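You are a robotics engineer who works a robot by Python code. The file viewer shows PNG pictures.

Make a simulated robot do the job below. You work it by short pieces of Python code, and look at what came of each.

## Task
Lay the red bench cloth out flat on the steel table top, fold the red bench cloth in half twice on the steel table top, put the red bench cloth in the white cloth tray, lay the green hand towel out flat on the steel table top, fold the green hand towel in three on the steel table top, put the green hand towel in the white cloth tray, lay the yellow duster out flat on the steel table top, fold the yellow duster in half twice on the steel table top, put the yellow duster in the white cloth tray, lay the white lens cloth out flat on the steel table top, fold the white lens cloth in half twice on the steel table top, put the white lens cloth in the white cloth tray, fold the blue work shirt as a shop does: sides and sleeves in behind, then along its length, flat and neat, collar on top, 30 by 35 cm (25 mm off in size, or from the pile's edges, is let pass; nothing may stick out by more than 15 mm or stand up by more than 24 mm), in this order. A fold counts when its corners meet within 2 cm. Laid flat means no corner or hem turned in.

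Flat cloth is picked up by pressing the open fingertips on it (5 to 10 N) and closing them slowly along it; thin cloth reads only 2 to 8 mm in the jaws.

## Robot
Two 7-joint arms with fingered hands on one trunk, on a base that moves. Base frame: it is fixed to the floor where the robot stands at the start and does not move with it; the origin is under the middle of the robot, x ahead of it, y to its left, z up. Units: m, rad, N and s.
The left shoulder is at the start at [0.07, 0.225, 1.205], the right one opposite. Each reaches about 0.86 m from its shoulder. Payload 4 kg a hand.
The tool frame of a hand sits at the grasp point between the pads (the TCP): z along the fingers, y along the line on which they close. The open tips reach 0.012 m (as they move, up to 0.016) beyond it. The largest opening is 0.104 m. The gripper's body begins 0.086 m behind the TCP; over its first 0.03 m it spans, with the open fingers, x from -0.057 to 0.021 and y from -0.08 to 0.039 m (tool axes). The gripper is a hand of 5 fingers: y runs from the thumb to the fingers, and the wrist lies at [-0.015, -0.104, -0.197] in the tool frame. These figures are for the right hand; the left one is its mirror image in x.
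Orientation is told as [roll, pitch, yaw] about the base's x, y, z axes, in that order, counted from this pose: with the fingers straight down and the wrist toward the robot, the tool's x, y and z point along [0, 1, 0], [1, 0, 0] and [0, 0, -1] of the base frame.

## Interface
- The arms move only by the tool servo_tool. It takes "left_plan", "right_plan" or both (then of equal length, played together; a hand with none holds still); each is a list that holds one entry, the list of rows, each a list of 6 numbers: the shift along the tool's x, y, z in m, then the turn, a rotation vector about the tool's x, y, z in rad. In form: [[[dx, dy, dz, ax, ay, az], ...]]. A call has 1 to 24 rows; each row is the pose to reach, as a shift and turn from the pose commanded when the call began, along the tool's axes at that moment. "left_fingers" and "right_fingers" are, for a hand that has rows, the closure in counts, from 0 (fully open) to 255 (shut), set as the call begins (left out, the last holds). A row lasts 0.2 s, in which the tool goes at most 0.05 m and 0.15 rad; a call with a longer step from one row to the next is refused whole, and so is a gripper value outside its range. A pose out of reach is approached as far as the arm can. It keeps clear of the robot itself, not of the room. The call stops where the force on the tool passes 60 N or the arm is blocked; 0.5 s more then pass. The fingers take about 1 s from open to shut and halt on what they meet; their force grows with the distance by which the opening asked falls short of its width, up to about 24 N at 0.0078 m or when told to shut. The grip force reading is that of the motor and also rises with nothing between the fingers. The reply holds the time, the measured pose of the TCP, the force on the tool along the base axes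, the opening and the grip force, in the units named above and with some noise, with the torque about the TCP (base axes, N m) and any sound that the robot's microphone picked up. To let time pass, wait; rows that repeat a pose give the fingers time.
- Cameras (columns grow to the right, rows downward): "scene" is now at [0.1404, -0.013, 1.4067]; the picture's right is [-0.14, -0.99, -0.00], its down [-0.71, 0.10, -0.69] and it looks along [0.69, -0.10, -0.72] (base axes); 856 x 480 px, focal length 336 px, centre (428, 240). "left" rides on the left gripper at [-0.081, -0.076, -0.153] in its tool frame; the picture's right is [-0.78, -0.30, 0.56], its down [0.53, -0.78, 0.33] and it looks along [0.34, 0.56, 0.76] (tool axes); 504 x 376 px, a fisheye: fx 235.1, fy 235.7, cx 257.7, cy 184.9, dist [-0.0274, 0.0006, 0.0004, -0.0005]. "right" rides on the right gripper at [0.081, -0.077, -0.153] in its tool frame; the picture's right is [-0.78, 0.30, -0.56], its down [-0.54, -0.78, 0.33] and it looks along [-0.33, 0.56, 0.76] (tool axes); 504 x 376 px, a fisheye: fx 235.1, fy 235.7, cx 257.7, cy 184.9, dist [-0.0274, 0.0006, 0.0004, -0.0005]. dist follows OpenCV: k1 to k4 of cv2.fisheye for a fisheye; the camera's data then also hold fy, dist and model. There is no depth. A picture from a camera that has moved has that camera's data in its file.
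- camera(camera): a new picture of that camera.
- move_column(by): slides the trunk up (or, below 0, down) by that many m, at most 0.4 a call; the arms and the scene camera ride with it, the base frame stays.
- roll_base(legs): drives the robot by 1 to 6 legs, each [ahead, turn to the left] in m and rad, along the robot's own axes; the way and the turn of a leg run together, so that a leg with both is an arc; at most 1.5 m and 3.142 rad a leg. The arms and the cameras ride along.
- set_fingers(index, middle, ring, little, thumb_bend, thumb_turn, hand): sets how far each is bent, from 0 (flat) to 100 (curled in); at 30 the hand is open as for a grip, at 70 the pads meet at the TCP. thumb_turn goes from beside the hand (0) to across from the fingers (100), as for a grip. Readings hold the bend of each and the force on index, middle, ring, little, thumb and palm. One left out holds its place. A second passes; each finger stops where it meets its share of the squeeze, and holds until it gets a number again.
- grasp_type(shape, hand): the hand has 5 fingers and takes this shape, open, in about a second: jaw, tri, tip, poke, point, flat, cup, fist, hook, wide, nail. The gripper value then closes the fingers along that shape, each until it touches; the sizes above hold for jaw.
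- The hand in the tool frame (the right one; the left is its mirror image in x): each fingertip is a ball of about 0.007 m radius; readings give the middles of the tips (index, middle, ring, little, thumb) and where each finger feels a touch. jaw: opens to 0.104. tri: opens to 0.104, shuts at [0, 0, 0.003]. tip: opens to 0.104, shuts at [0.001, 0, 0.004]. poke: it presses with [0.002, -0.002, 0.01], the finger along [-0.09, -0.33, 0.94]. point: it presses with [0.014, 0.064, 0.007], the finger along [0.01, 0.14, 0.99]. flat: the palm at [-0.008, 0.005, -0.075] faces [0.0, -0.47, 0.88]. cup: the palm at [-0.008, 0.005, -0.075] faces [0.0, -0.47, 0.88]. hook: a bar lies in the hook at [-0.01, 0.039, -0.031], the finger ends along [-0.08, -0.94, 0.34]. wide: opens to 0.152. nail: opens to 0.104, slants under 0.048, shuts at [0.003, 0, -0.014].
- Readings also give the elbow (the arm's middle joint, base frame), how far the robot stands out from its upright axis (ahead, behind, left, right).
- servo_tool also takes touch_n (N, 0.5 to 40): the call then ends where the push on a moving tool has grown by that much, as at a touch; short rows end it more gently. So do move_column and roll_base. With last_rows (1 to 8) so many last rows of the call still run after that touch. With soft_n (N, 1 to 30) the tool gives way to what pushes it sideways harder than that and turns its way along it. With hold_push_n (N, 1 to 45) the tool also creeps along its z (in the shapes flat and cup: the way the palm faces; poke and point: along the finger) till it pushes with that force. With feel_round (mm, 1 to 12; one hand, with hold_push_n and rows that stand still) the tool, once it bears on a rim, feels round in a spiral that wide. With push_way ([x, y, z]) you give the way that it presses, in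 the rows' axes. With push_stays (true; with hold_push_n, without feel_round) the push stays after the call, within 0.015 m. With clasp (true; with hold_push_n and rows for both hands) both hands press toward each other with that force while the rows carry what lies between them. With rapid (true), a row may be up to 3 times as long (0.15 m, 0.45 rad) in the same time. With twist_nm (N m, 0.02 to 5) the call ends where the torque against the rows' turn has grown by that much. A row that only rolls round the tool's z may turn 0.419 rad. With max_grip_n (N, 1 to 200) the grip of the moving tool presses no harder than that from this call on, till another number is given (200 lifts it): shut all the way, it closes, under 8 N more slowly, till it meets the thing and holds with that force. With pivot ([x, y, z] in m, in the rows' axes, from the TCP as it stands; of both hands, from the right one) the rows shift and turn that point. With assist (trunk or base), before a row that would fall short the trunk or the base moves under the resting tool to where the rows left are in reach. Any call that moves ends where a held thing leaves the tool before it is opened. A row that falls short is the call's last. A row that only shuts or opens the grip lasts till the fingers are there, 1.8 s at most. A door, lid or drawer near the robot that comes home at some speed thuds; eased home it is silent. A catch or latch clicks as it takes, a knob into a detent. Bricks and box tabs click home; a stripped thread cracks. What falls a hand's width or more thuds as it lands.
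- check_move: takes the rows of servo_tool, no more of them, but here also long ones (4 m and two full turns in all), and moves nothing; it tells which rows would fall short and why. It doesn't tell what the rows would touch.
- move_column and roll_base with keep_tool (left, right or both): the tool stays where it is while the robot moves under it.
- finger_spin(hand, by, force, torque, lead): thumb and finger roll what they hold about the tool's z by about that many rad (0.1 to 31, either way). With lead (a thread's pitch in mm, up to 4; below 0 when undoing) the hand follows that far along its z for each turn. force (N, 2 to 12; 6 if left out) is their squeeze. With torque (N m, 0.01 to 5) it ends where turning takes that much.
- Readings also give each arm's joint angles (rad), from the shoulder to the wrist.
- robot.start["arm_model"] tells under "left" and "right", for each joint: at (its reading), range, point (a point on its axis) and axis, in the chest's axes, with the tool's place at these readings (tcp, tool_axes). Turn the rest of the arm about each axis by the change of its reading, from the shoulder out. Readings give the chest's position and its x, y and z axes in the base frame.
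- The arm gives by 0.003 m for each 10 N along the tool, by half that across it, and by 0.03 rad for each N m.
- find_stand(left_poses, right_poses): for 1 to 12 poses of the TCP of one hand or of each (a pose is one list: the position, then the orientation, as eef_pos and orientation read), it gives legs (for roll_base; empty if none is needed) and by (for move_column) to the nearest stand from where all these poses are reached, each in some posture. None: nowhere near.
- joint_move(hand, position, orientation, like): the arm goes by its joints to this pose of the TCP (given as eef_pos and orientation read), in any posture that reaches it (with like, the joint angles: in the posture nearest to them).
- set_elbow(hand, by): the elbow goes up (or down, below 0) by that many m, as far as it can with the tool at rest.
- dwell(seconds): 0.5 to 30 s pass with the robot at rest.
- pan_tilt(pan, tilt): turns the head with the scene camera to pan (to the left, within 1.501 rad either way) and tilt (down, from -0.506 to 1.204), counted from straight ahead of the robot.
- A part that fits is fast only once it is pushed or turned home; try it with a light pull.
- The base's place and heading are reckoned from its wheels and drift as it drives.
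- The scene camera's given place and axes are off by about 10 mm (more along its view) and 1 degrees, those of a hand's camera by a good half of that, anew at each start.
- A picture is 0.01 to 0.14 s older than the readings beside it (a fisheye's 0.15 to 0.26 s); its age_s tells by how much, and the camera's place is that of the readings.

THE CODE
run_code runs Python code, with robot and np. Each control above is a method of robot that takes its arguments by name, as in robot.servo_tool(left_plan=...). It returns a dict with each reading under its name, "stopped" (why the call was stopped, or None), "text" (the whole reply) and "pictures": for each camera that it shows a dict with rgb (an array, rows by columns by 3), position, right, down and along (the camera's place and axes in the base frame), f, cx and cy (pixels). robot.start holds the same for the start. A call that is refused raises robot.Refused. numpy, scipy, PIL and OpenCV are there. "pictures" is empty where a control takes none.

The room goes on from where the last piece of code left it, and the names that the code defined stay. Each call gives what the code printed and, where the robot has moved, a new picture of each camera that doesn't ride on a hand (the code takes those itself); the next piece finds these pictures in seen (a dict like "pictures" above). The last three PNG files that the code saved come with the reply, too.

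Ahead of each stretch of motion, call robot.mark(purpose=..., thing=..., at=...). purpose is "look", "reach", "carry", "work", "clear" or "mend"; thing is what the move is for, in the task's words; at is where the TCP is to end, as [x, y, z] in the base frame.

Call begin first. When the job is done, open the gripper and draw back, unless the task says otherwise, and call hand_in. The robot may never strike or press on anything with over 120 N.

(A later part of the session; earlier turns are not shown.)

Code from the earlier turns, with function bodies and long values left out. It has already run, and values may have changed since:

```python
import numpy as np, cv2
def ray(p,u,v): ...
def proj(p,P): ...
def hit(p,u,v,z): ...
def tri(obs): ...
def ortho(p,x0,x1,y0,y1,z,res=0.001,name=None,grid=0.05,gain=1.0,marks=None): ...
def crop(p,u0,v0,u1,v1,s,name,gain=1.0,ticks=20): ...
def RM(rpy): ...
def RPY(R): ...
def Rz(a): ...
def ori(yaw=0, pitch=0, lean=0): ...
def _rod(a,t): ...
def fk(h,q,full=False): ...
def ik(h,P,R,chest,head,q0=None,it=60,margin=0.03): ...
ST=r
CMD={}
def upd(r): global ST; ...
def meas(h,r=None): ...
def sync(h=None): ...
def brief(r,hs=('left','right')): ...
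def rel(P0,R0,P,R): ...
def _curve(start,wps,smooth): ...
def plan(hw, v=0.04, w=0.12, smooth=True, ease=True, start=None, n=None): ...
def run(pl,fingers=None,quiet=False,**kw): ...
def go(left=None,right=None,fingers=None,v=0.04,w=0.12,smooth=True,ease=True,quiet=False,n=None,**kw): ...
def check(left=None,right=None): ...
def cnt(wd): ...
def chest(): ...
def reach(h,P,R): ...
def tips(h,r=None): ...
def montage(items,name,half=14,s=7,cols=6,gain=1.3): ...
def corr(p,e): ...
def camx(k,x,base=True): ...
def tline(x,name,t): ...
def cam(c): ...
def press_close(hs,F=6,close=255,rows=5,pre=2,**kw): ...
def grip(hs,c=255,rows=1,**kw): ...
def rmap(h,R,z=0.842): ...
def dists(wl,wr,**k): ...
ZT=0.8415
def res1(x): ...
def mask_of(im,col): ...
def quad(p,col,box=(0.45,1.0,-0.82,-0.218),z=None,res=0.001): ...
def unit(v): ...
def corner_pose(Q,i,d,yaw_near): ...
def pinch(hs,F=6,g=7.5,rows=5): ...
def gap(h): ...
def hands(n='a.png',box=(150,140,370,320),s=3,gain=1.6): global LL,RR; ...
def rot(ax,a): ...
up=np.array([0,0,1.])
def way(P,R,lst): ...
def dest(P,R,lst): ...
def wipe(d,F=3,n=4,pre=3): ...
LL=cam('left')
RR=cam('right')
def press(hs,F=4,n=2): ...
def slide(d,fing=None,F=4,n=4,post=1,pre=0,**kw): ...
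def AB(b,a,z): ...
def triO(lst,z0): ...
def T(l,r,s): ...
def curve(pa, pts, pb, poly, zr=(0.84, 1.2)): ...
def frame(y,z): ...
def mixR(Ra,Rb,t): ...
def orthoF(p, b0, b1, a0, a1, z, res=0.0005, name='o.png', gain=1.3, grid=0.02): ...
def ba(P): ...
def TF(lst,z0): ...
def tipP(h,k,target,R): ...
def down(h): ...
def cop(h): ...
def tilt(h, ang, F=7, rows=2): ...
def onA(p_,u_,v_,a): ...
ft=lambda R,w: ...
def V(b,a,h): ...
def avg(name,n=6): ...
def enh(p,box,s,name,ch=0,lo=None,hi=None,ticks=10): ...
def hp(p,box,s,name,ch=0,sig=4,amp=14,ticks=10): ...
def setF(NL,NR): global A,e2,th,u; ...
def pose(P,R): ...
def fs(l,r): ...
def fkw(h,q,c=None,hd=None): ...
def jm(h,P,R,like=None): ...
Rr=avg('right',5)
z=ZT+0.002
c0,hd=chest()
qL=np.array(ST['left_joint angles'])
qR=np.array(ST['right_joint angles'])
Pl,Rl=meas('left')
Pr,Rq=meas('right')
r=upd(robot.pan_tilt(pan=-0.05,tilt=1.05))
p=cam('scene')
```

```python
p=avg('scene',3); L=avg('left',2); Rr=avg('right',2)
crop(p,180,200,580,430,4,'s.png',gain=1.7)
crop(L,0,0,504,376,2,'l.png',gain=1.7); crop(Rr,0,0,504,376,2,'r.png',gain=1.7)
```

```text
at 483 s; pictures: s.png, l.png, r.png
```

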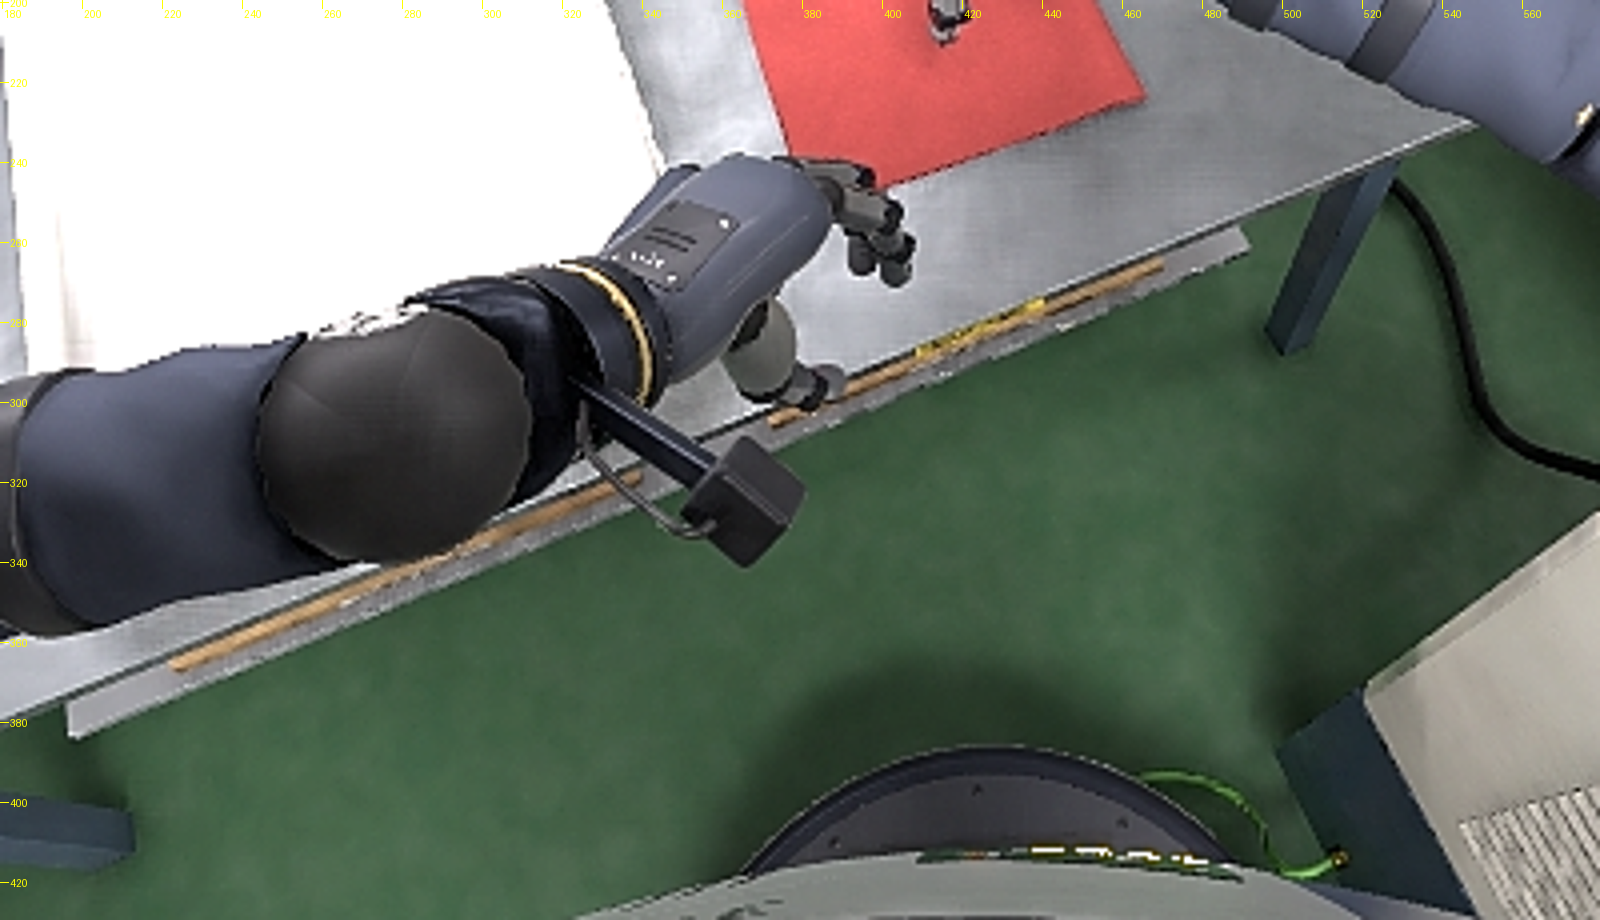

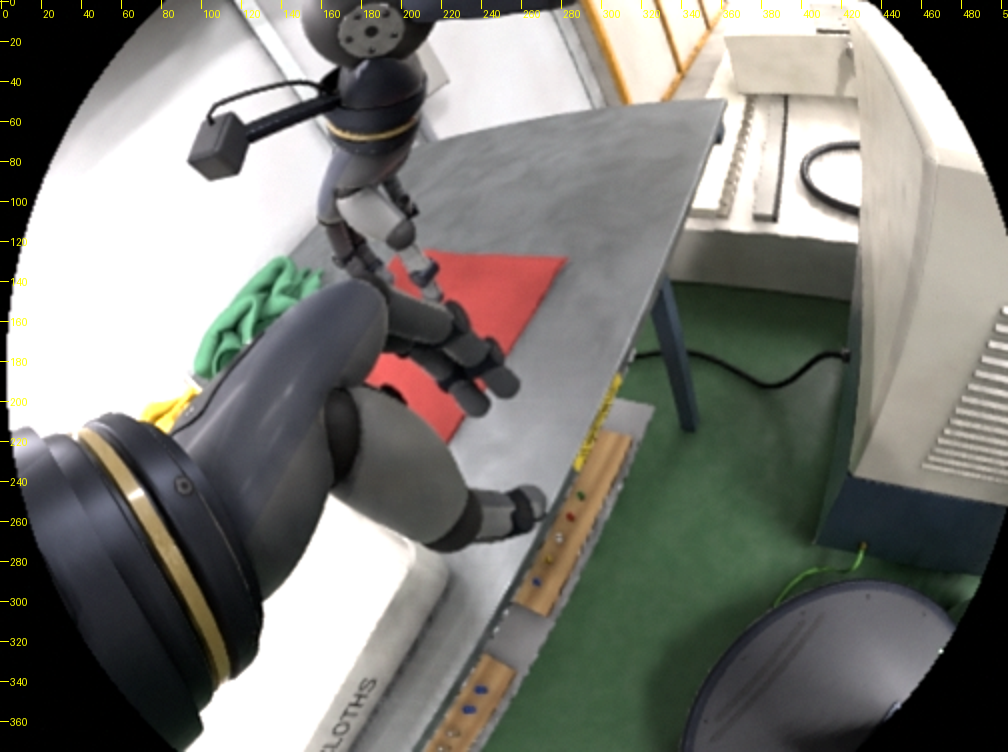

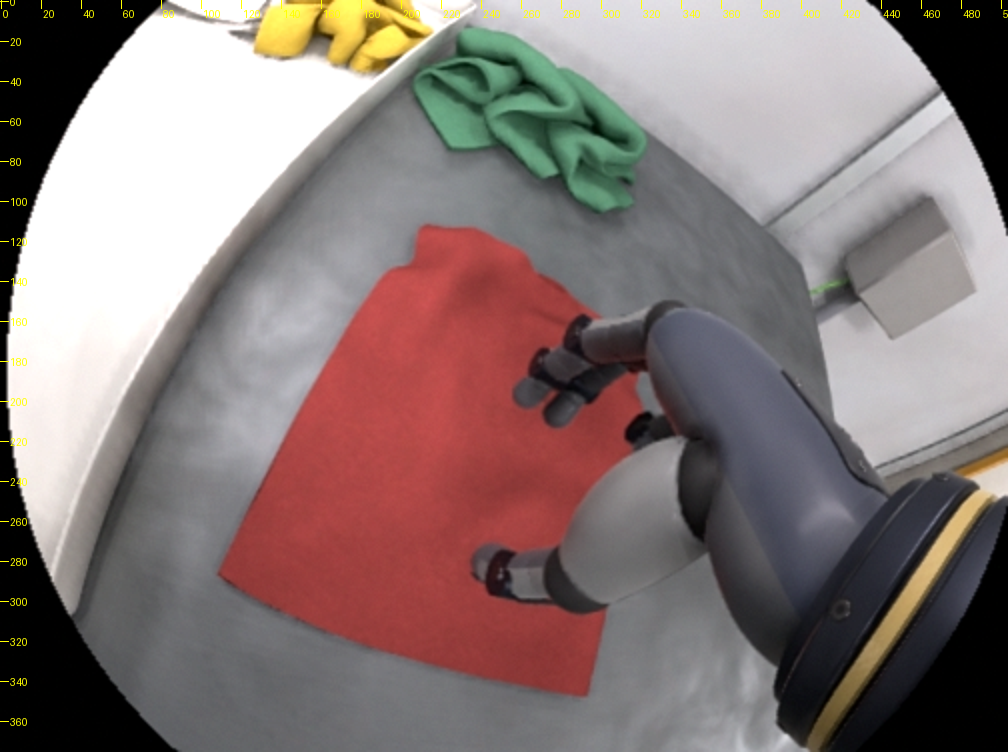

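```python
z=ZT+0.002
print(hit(Rr,109.5,287,z),hit(Rr,294,348,z),hit(L,283.5,129,z),hit(p,466,224,z))
setF(hit(Rr,109.5,287,z),hit(Rr,294,348,z))
a=ortho(L,0.38,0.62,-0.56,-0.2,ZT,res=0.0005,name='o.png',grid=0.02,gain=1.7)
a=ortho(p,0.38,0.62,-0.56,-0.2,ZT,res=0.0005,name='o2.png',grid=0.02,gain=1.7)
```

```text
[ 0.5488 -0.2714  0.8435] [ 0.5355 -0.4666  0.8435] [ 0.5379 -0.4644  0.8435] [ 0.5385 -0.4643  0.8435]
A [ 0.5488 -0.2714  0.8415] th -0.068 len 0.1956
at 483 s; pictures: o.png, o2.png
```

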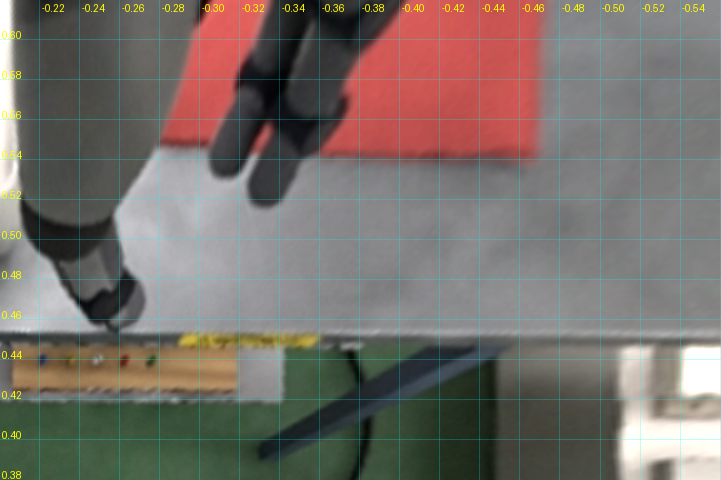

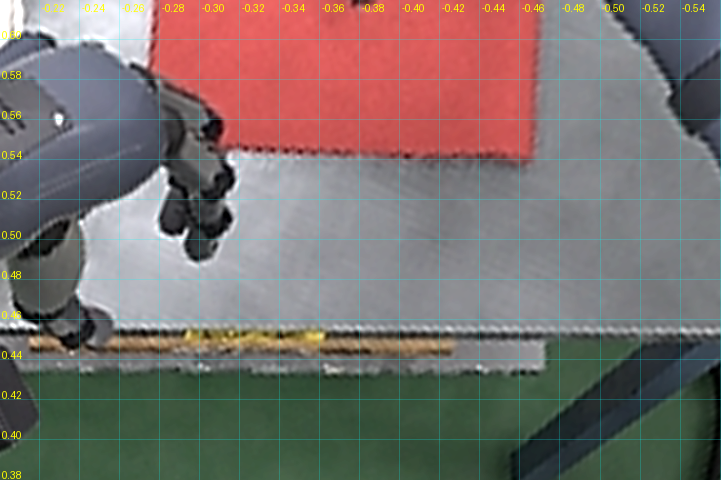

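```python
XE=0.453
RLe=ori(-0.55,-1.0,0.0); Rd=ori(-0.1,-0.03,0.25)
wl=[(np.array([0.405,-0.245,0.90]),ori(-0.7,-0.6,-0.1)),(np.array([0.365,-0.24,0.86]),RLe)]
wr=[(np.array([0.635,-0.372,0.88]),Rd),(np.array([0.64,-0.372,0.863]),Rd)]
r=check(left=wl,right=wr)
if 'fall short' not in r['text']:
    go(left=wl,right=wr,v=0.03)
    go(right=[(np.array([0.64,-0.372,0.852]),Rd)],v=0.006,touch_n=3,quiet=True); sync('right'); press(['right'],5); print(cop('right'),tips('right')[:,2])
```

```text
every row is in reach
left fingertips at the last pose, as now bent (base frame): [[0.377, -0.256, 0.88], [0.386, -0.241, 0.88], [0.336, -0.192, 0.884], [0.337, -0.178, 0.887], [0.355, -0.233, 0.835]]
right fingertips at the last pose, as now bent (base frame): [[0.677, -0.366, 0.862], [0.676, -0.383, 0.858], [0.628, -0.409, 0.91], [0.625, -0.421, 0.914], [0.602, -0.368, 0.859]]
left p [0.3647, -0.239, 0.8615] o [-0.001, -1.002, -0.552] F [0.3, 0.0, 0.2] w 0.0389 gf 0.1 ff [0.1, 0.0, 0.1, 0.0, 0.1, 0.0] el [0.2767, 0.1617, 0.9927]
right p [0.6411, -0.3714, 0.8618] o [0.251, -0.024, -0.102] F [-0.5, 0.2, 0.4] w 0.0582 gf 0.1 ff [0.0, 0.1, 0.0, 0.1, 0.1, 0.1] el [0.2513, -0.5725, 1.0568]
t 485.9 stopped None 
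right p [0.641, -0.3726, 0.8548] o [0.252, -0.029, -0.102] F [-0.7, 0.3, 1.3] w 0.0589 gf 0.1 ff [0.1, 0.1, 0.0, 0.1, 0.0, 0.1] el [0.2516, -0.571, 1.0558]
t 487.1 stopped stopped in row 2 (right hand): the force on the tool changed by as much as was asked; the commanded pose now lies on the row's line, as far along as the tool got 
press [(0.8545, 4.7, [0.0, 0.0, 0.0, 0.1, 0.0, 0.0])]
0.03462799653408235 [0.8543 0.8498 0.9006 0.9055 0.85  ]
at 488 s; pictures: scene
```

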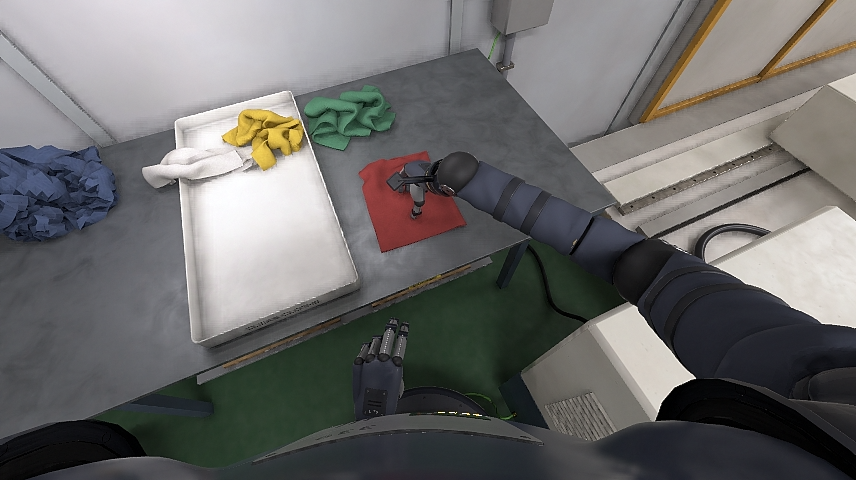

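```python
def drag(d,F=5,step=0.02,**kw):
    # d: {hand:(vec,dyaw,dtilt)}; slides pressed tips along the top
    n=max(3,int(np.ceil(max(np.linalg.norm(v[0]) for v in d.values())/step))); a={}
    for h,v in d.items():
        P,R=meas(h); R1=R@rot(np.array([1.,0,0]),-(v[2] if len(v)>2 else 0)); rows=[rel(P,R,P,R1)]
        for k in range(n):
            s=(k+1)/n; s=0.5*s+0.5*(3*s*s-2*s**3); rows.append(rel(P,R,P+np.array(v[0])*s,Rz(v[1]*s)@R1))
        a[h+'_plan']=[rows]
    ex={}
    if len(d)==1: ex['push_way']=down(list(d)[0])
    r=upd(robot.servo_tool(**a,hold_push_n=F,**ex,**kw)); brief(r,list(d)); sync(); return r
robot.mark(purpose='work',thing='red bench cloth',at=[0.512,-0.365,0.855])
drag({'right':((-0.128,0.005,0),0.06,0.022)},F=5)
print(cop('right'))
p=avg('scene',2); L=avg('left',3); Rr=avg('right',3)
crop(L,150,100,400,330,4,'l.png',gain=1.7); crop(Rr,50,150,400,376,3,'r.png',gain=1.7)
```

```text
right p [0.5137, -0.3666, 0.8541] o [0.251, -0.05, -0.041] F [1.1, 0.3, 5.1] w 0.0596 gf 0.0 ff [0.0, 0.0, 0.0, 0.1, 0.2, 0.0] el [0.151, -0.6133, 1.0374]
t 489.9 stopped None 
-0.04522770345906454
at 490 s; pictures: scene, l.png, r.png
```

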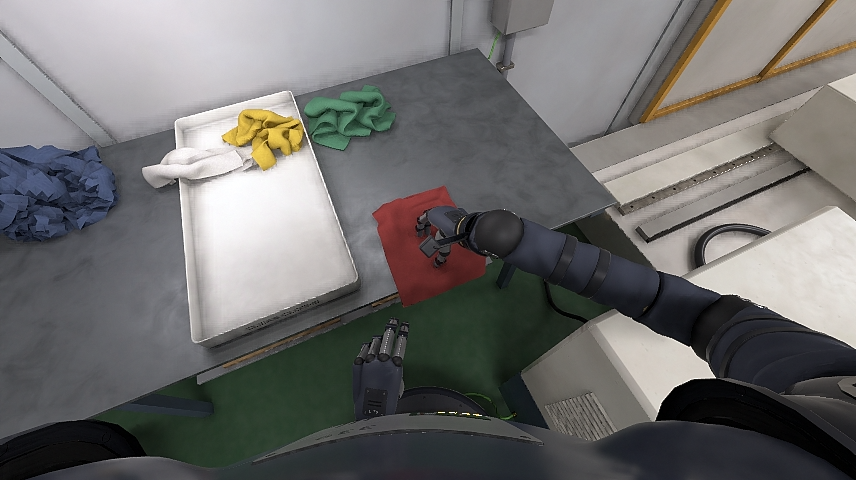

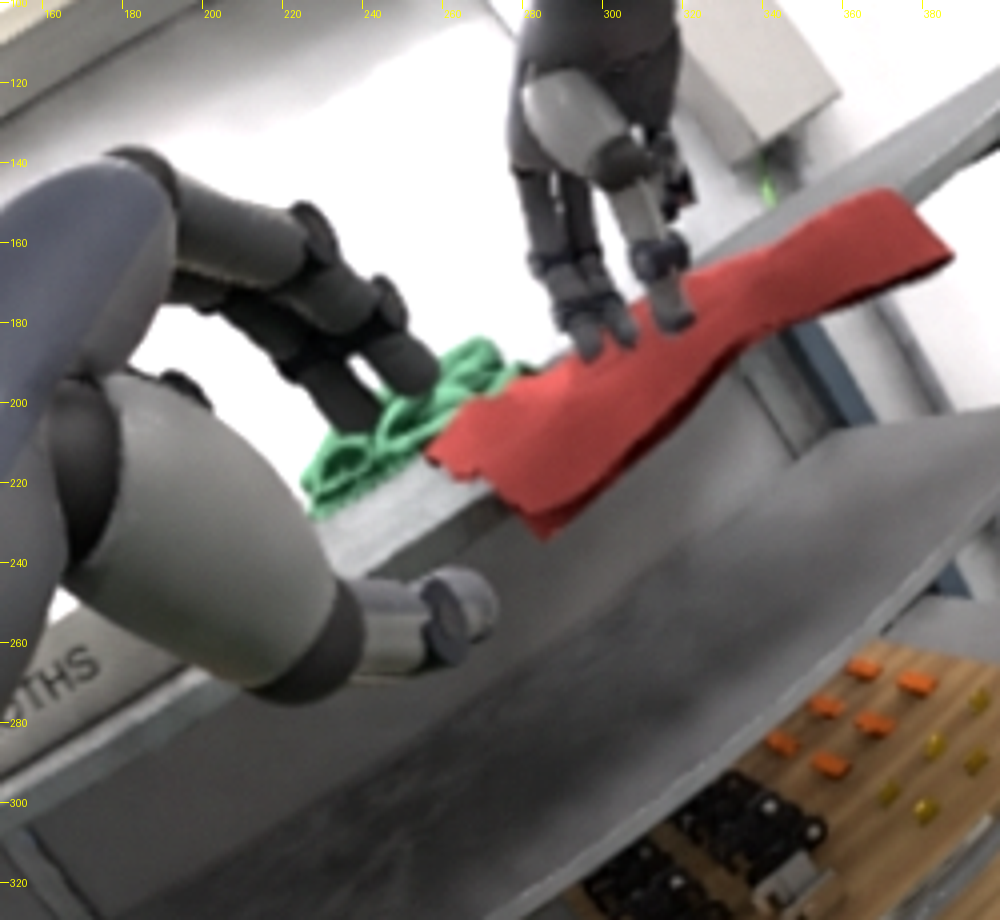

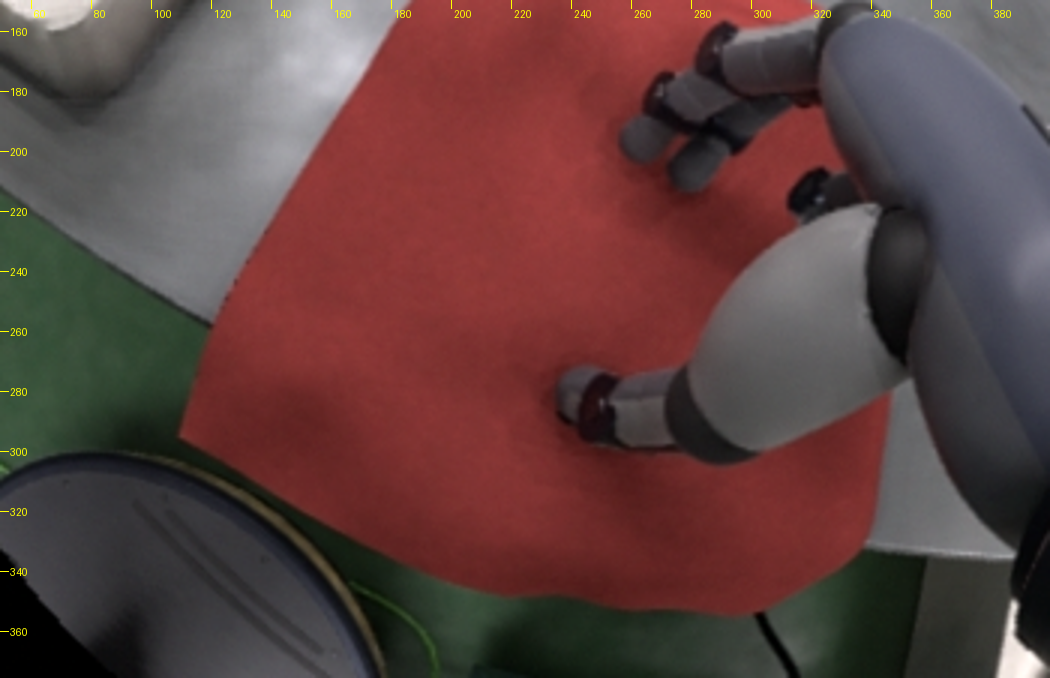

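```python
crop(p,370,230,520,320,8,'s.png',gain=1.6)
print('NL',tri([(L,283,228),(Rr,109.5,295)]),tri([(L,286,234),(Rr,109.5,295)]))
print('NR',tri([(L,388,163),(Rr,301,354)]))
print(curve(Rr,[(109.5,295),(140,313),(180,337),(215,348),(260,352),(300,354)],L,[(283,228),(300,216),(320,199),(337,184),(360,172),(388,163)]))
print('on table', hit(Rr,121,257,ZT+0.002), hit(Rr,338,332,ZT+0.002))
```

```text
NL (array([ 0.4233, -0.2709,  0.8285]), [0.0002, 0.0002]) (array([ 0.4228, -0.2694,  0.821 ]), [0.0002, 0.0002])
NR (array([ 0.425 , -0.4514,  0.8089]), [0.0004, 0.0004])
[[ 0.423 -0.271  0.829  0.   ]
 [ 0.422 -0.299  0.829  0.   ]
 [ 0.416 -0.334  0.832  0.   ]
 [ 0.416 -0.362  0.832  0.   ]
 [ 0.421 -0.401  0.825  0.   ]
 [ 0.425 -0.449  0.81   0.   ]]
on table [ 0.4548 -0.2716  0.8435] [ 0.4511 -0.4642  0.8435]
at 490 s; pictures: s.png
```

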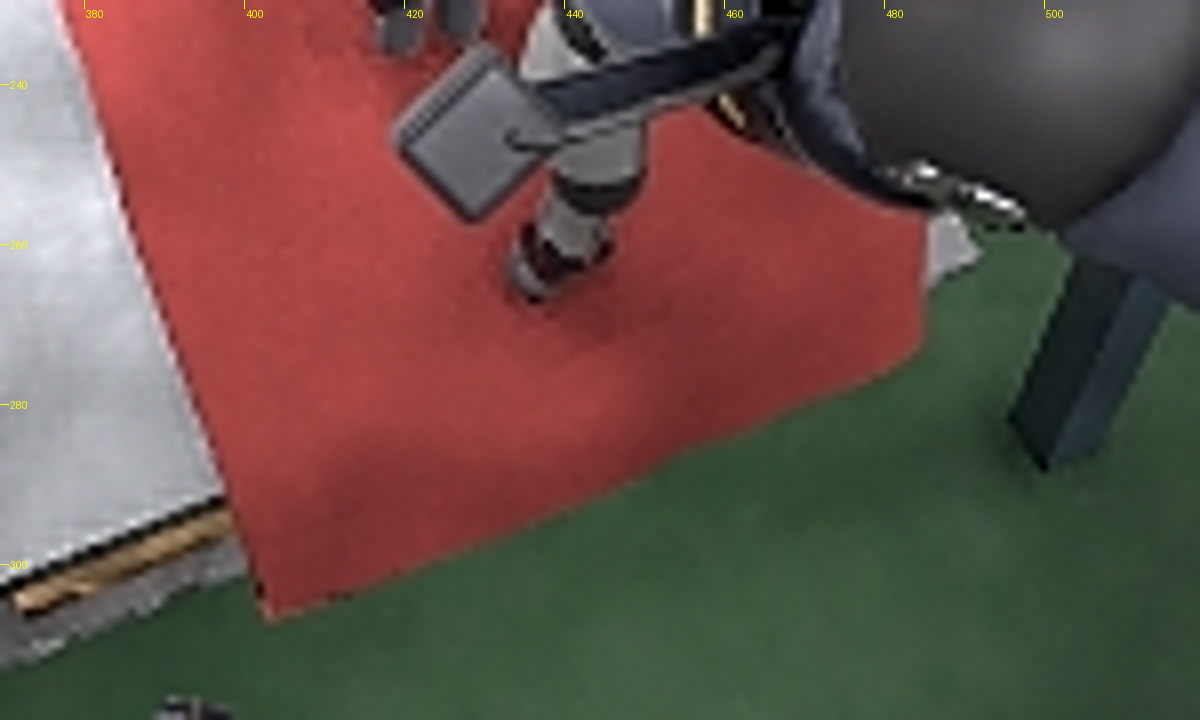

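```python
def Ry(a): return rot(np.array([0,1.,0]),a)
def flatR(psi,phi,yaw=0): return Rz(yaw)@Ry(phi)@frame(up,[np.cos(psi),np.sin(psi),0])
RLf=flatR(-0.6,0.25); print(RPY(RLf), RLf.round(2))
tL=np.array([0.432,-0.286,0.829])
wl=[(tL-0.035*RLf[:,2]+np.array([0,0,-0.006]),RLf),(tL,RLf)]
r=check(left=wl)
if 'fall short' not in r['text']:
    robot.mark(purpose='reach',thing='red bench cloth',at=list(tL))
    go(left=wl,fingers={'left':cnt(0.05)},v=0.02)
    print(tips('left'))
    hands('h.png',box=(60,130,380,376),s=3)
```

```text
[-0.6    -1.3208 -0.    ] [[ 0.55  0.25  0.8 ]
 [ 0.83  0.   -0.56]
 [-0.14  0.97 -0.2 ]]
every row is in reach
left fingertips at the last pose, as now bent (base frame): [[0.437, -0.296, 0.855], [0.447, -0.281, 0.852], [0.4, -0.234, 0.829], [0.401, -0.221, 0.828], [0.428, -0.288, 0.8]]
left p [0.4302, -0.2867, 0.8293] o [-0.601, -1.319, -0.001] F [-1.3, 0.5, -0.4] w 0.049 gf 0.1 ff [0.0, 0.0, 0.0, 0.1, 0.2, 0.0] el [0.3008, 0.0703, 0.9642]
t 492.3 stopped None 
[[ 0.4365 -0.2961  0.8607]
 [ 0.4463 -0.2817  0.8579]
 [ 0.3979 -0.2353  0.8297]
 [ 0.3992 -0.2212  0.8287]
 [ 0.4239 -0.289   0.797 ]]
at 492 s; pictures: scene, h.png
```

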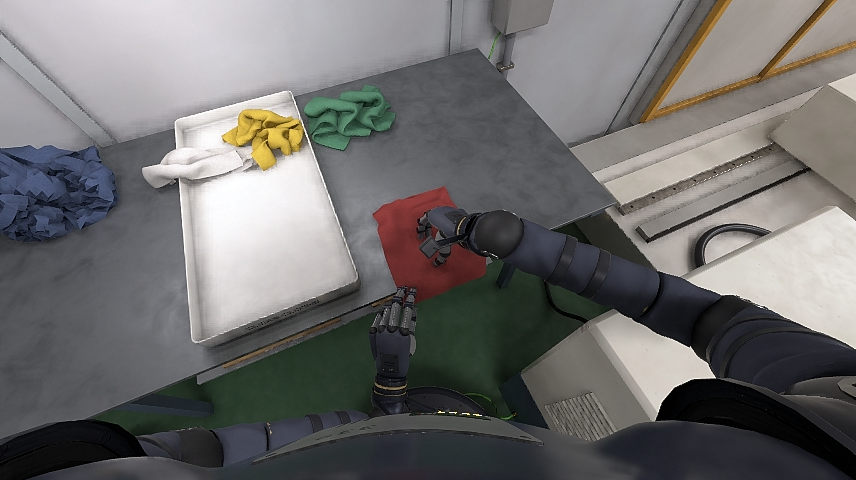

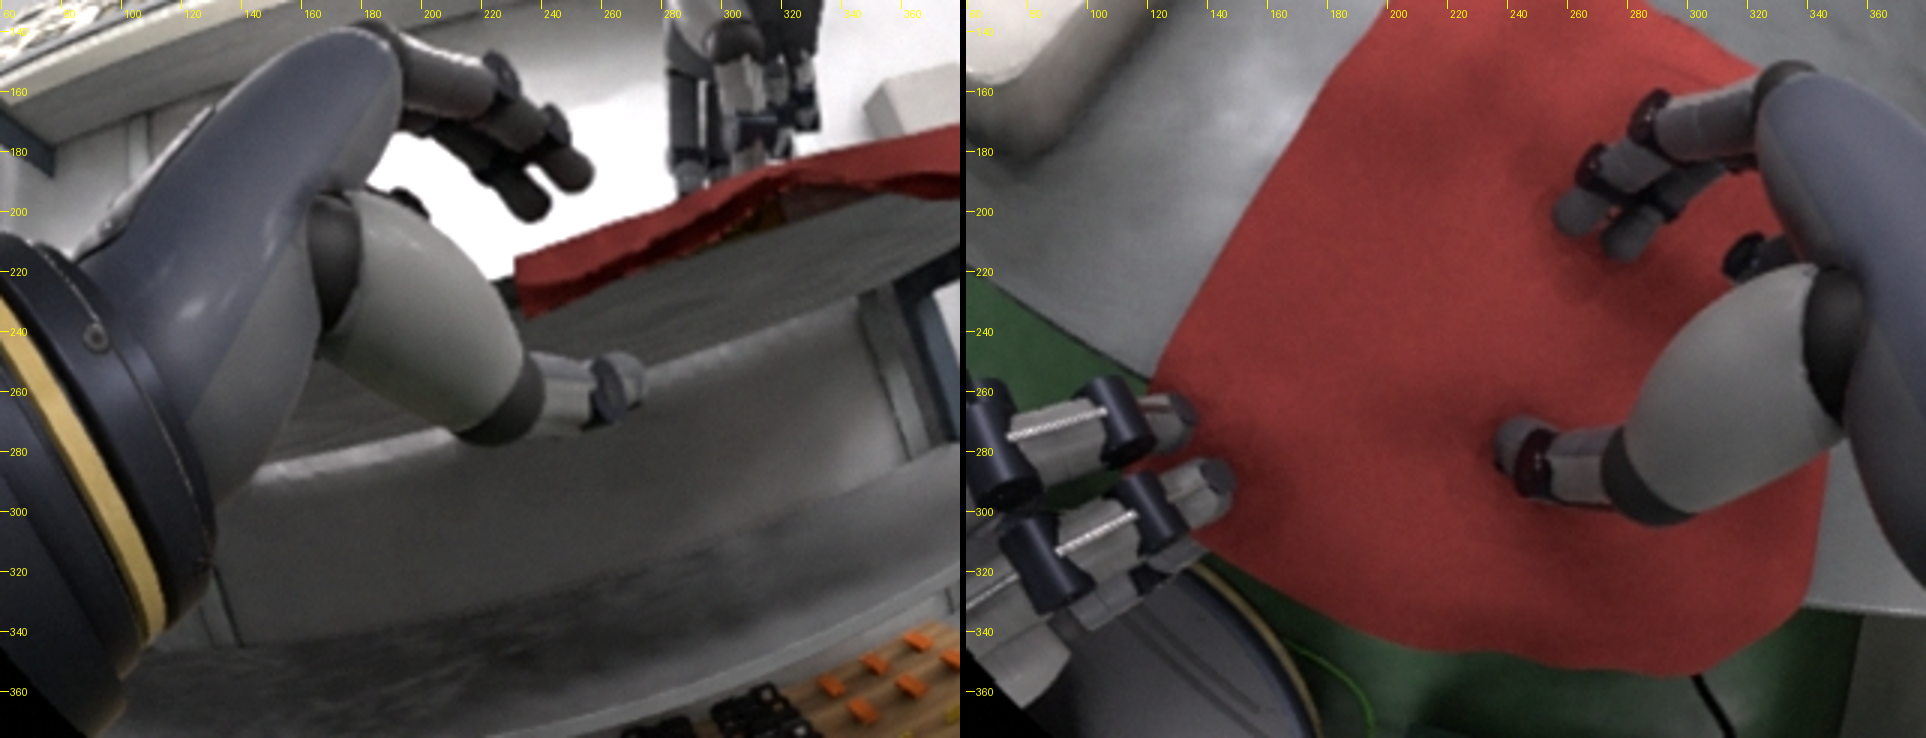

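```python
def closeon(d,rows=7,g=6.5,c=255):
    # d: {hand:[waypoints]} ; closes while moving
    a={}
    for h,w in d.items():
        P,R=CMD[h]; Rt=R
        pts=np.array([P]+[np.array(x) for x in w]); ts=np.linspace(0,len(w),rows-1)[1:]
        rws=[rel(P,R,np.array([np.interp(t,np.arange(len(pts)),pts[:,i]) for i in range(3)]),R) for t in ts]; rws+=[rws[-1]]*2
        a[h+'_plan']=[rws]; a[h+'_fingers']=c
    r=upd(robot.servo_tool(**a,max_grip_n=g)); brief(r,list(d)); sync()
    for h in d: print(h,'gap',gap(h))
    return r
closeon({'left':[(0.437,-0.286,0.835),(0.434,-0.286,0.843),(0.432,-0.286,0.846)]},rows=8)
hands('h.png',box=(60,130,380,376),s=3)
```

```text
left p [0.432, -0.2853, 0.8455] o [-0.599, -1.319, -0.002] F [-0.4, 0.1, 0.7] w 0.0001 gf 3.6 ff [0.0, 0.0, 0.0, 0.0, 0.0, 0.0] el [0.3029, 0.0833, 0.9695]
t 494.3 stopped None 
left gap [0.0185, 0.0172]
at 495 s; pictures: scene, h.png
```

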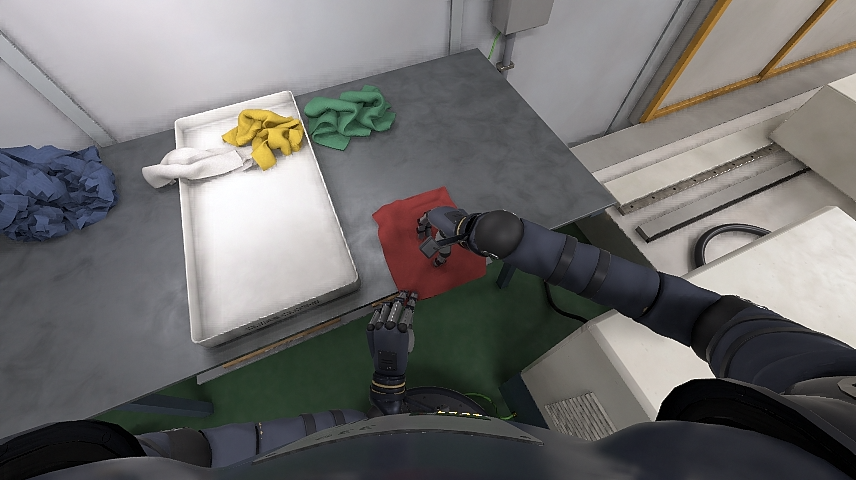

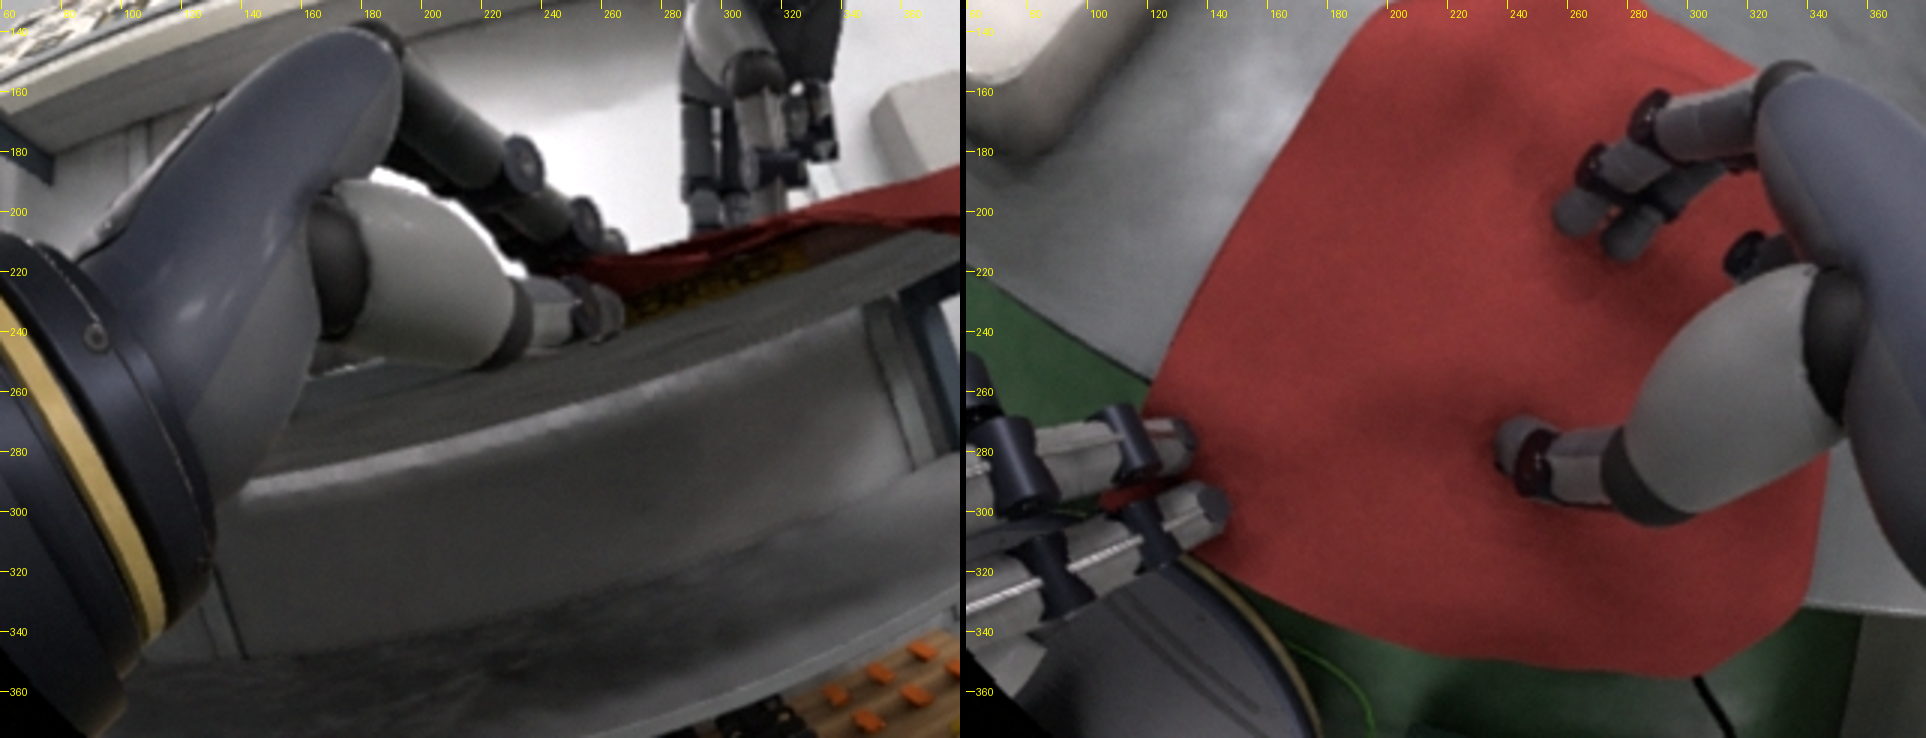

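```python
RRf=flatR(0.05,0.25); Pr,Rq=meas('right')
tR=np.array([0.430,-0.446,0.822])
wr=[(Pr+np.array([-0.01,-0.005,0.045]),mixR(Rq,RRf,0.1)),(np.array([0.43,-0.42,0.895]),mixR(Rq,RRf,0.5)),(np.array([0.385,-0.447,0.84]),mixR(Rq,RRf,0.9)),(np.array([0.395,-0.447,0.82]),RRf)]
r=check(right=wr+[(tR,RRf)])
if 'fall short' not in r['text']:
    robot.mark(purpose='reach',thing='red bench cloth',at=list(tR))
    go(right=wr,fingers={'right':cnt(0.066)},v=0.03)
    hands('h.png',box=(120,100,470,376),s=2); L=LL; Rr=RR
    crop(Rr,180,130,340,300,6,'r.png',gain=2)
    print(gap('left'))
```

```text
every row is in reach
right fingertips at the last pose, as now bent (base frame): [[0.44, -0.436, 0.848], [0.441, -0.453, 0.849], [0.374, -0.472, 0.824], [0.368, -0.483, 0.825], [0.423, -0.443, 0.782]]
right p [0.3946, -0.4456, 0.8167] o [0.041, -1.328, 0.007] F [0.5, -0.2, 0.8] w 0.0653 gf 0.0 ff [0.0, 0.1, 0.1, 0.0, 0.0, 0.1] el [-0.0152, -0.3553, 0.9782]
t 498.5 stopped None 
[0.0161, 0.0172]
at 499 s; pictures: scene, h.png, r.png
```

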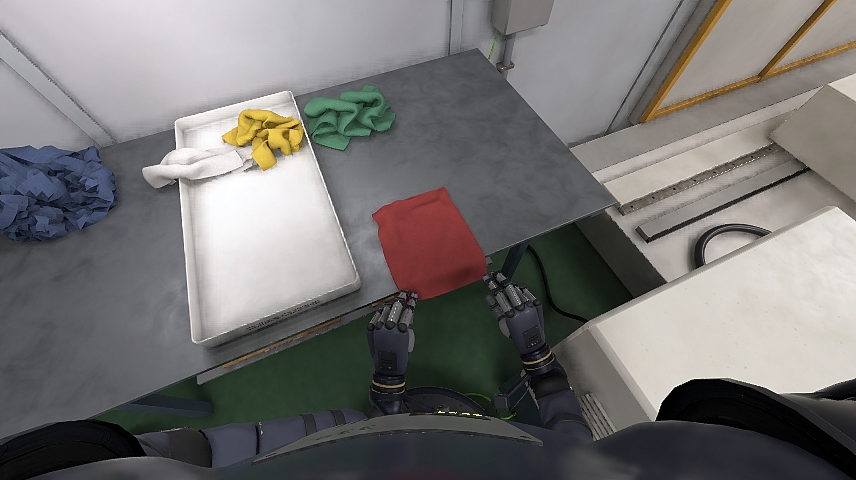

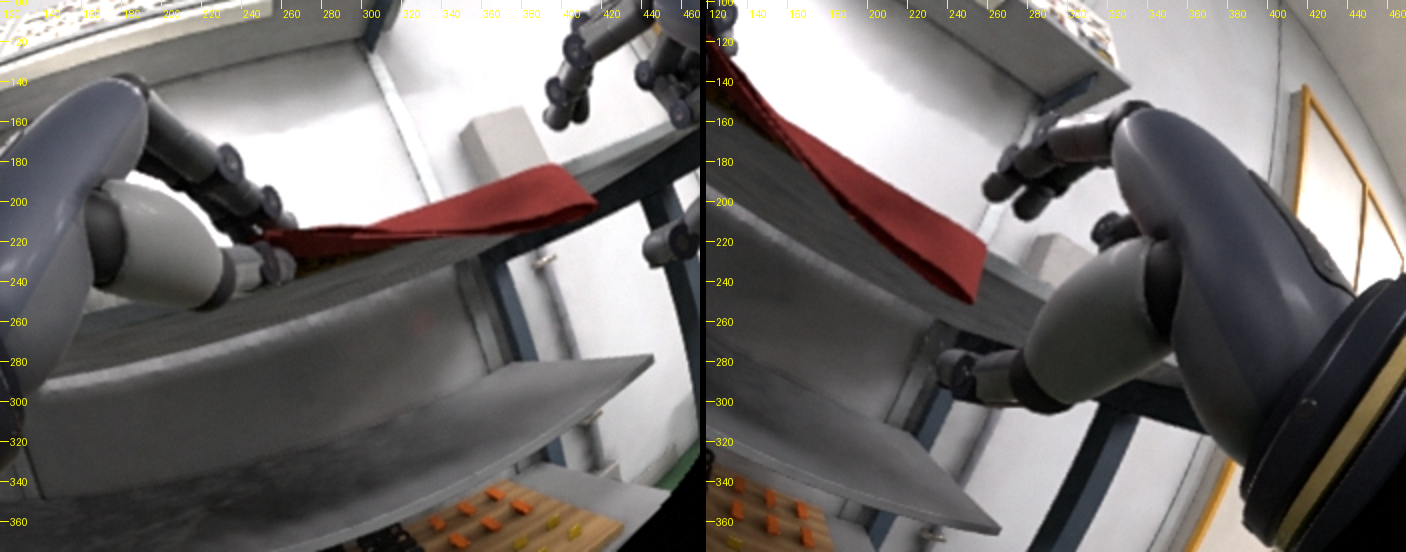

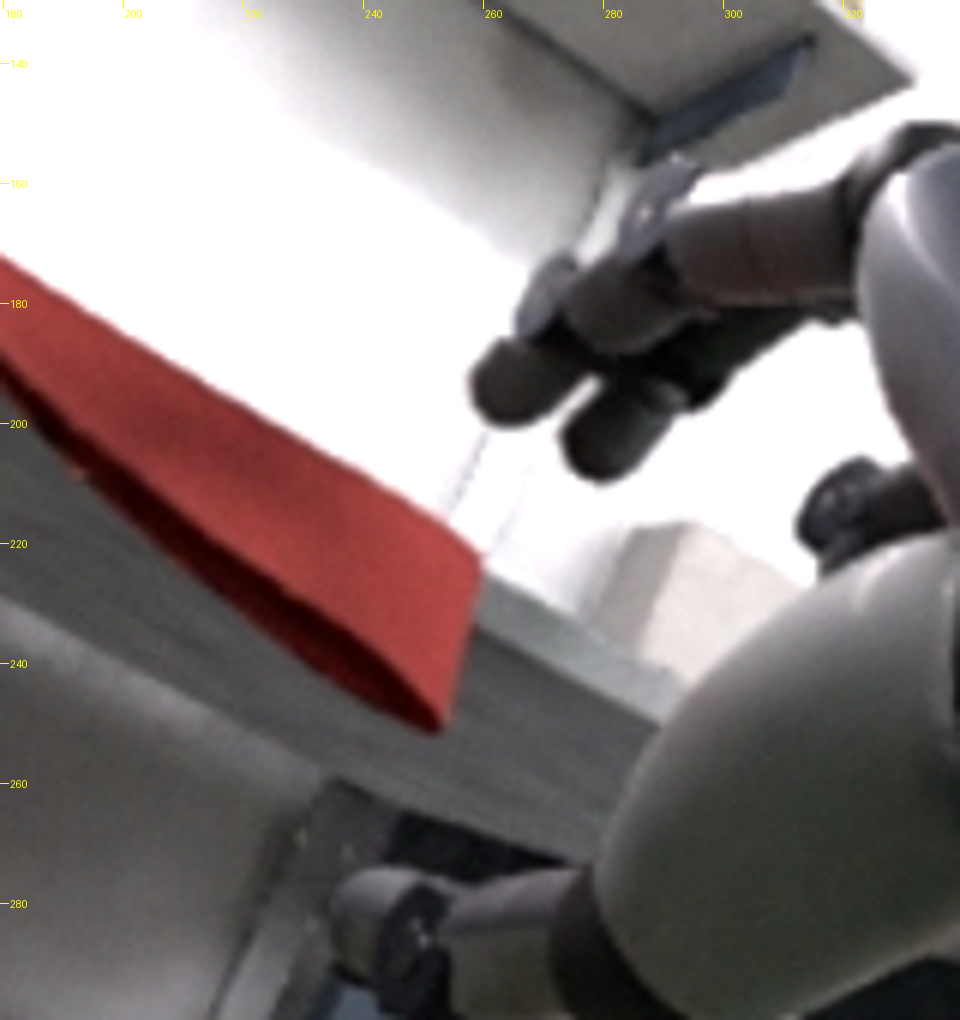

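```python
S,res=tri([(Rr,253,251.5),(L,418,201)]); print(S,res)
RRf=flatR(0.05,0.1)
tR=np.array([S[0]+0.012,S[1]+0.010,0.826])
go(right=[(np.array([0.415,tR[1],0.822]),RRf),(tR,RRf)],v=0.02)
print(tips('right'))
closeon({'right':[(tR[0],tR[1]-0.002,0.838),(tR[0]-0.006,tR[1]-0.004,0.845),(0.426,tR[1]-0.005,0.846)]},rows=10)
hands('h.png',box=(120,100,470,376),s=2); L=LL; Rr=RR
crop(Rr,180,130,340,300,6,'r.png',gain=2)
```

```text
[ 0.4276 -0.4597  0.8069] [0.001, 0.001]
right p [0.4386, -0.4488, 0.8215] o [0.039, -1.472, 0.009] F [0.0, 0.1, 0.8] w 0.0653 gf 0.0 ff [0.1, 0.0, 0.1, 0.0, 0.0, 0.0] el [0.0297, -0.3977, 0.9594]
t 500.0 stopped None 
[[ 0.4465 -0.4405  0.8606]
 [ 0.4465 -0.4575  0.8606]
 [ 0.3852 -0.4768  0.8204]
 [ 0.3775 -0.4873  0.8196]
 [ 0.4377 -0.4489  0.7808]]
right p [0.4253, -0.4528, 0.8412] o [0.041, -1.472, 0.007] F [0.0, 0.6, -0.6] w 0.0025 gf 0.1 ff [0.0, 0.1, 0.0, 0.1, 0.0, 0.0] el [-0.0021, -0.439, 0.9666]
t 502.4 stopped None 
right gap [0.0189, 0.0227]
at 503 s; pictures: scene, h.png, r.png
```

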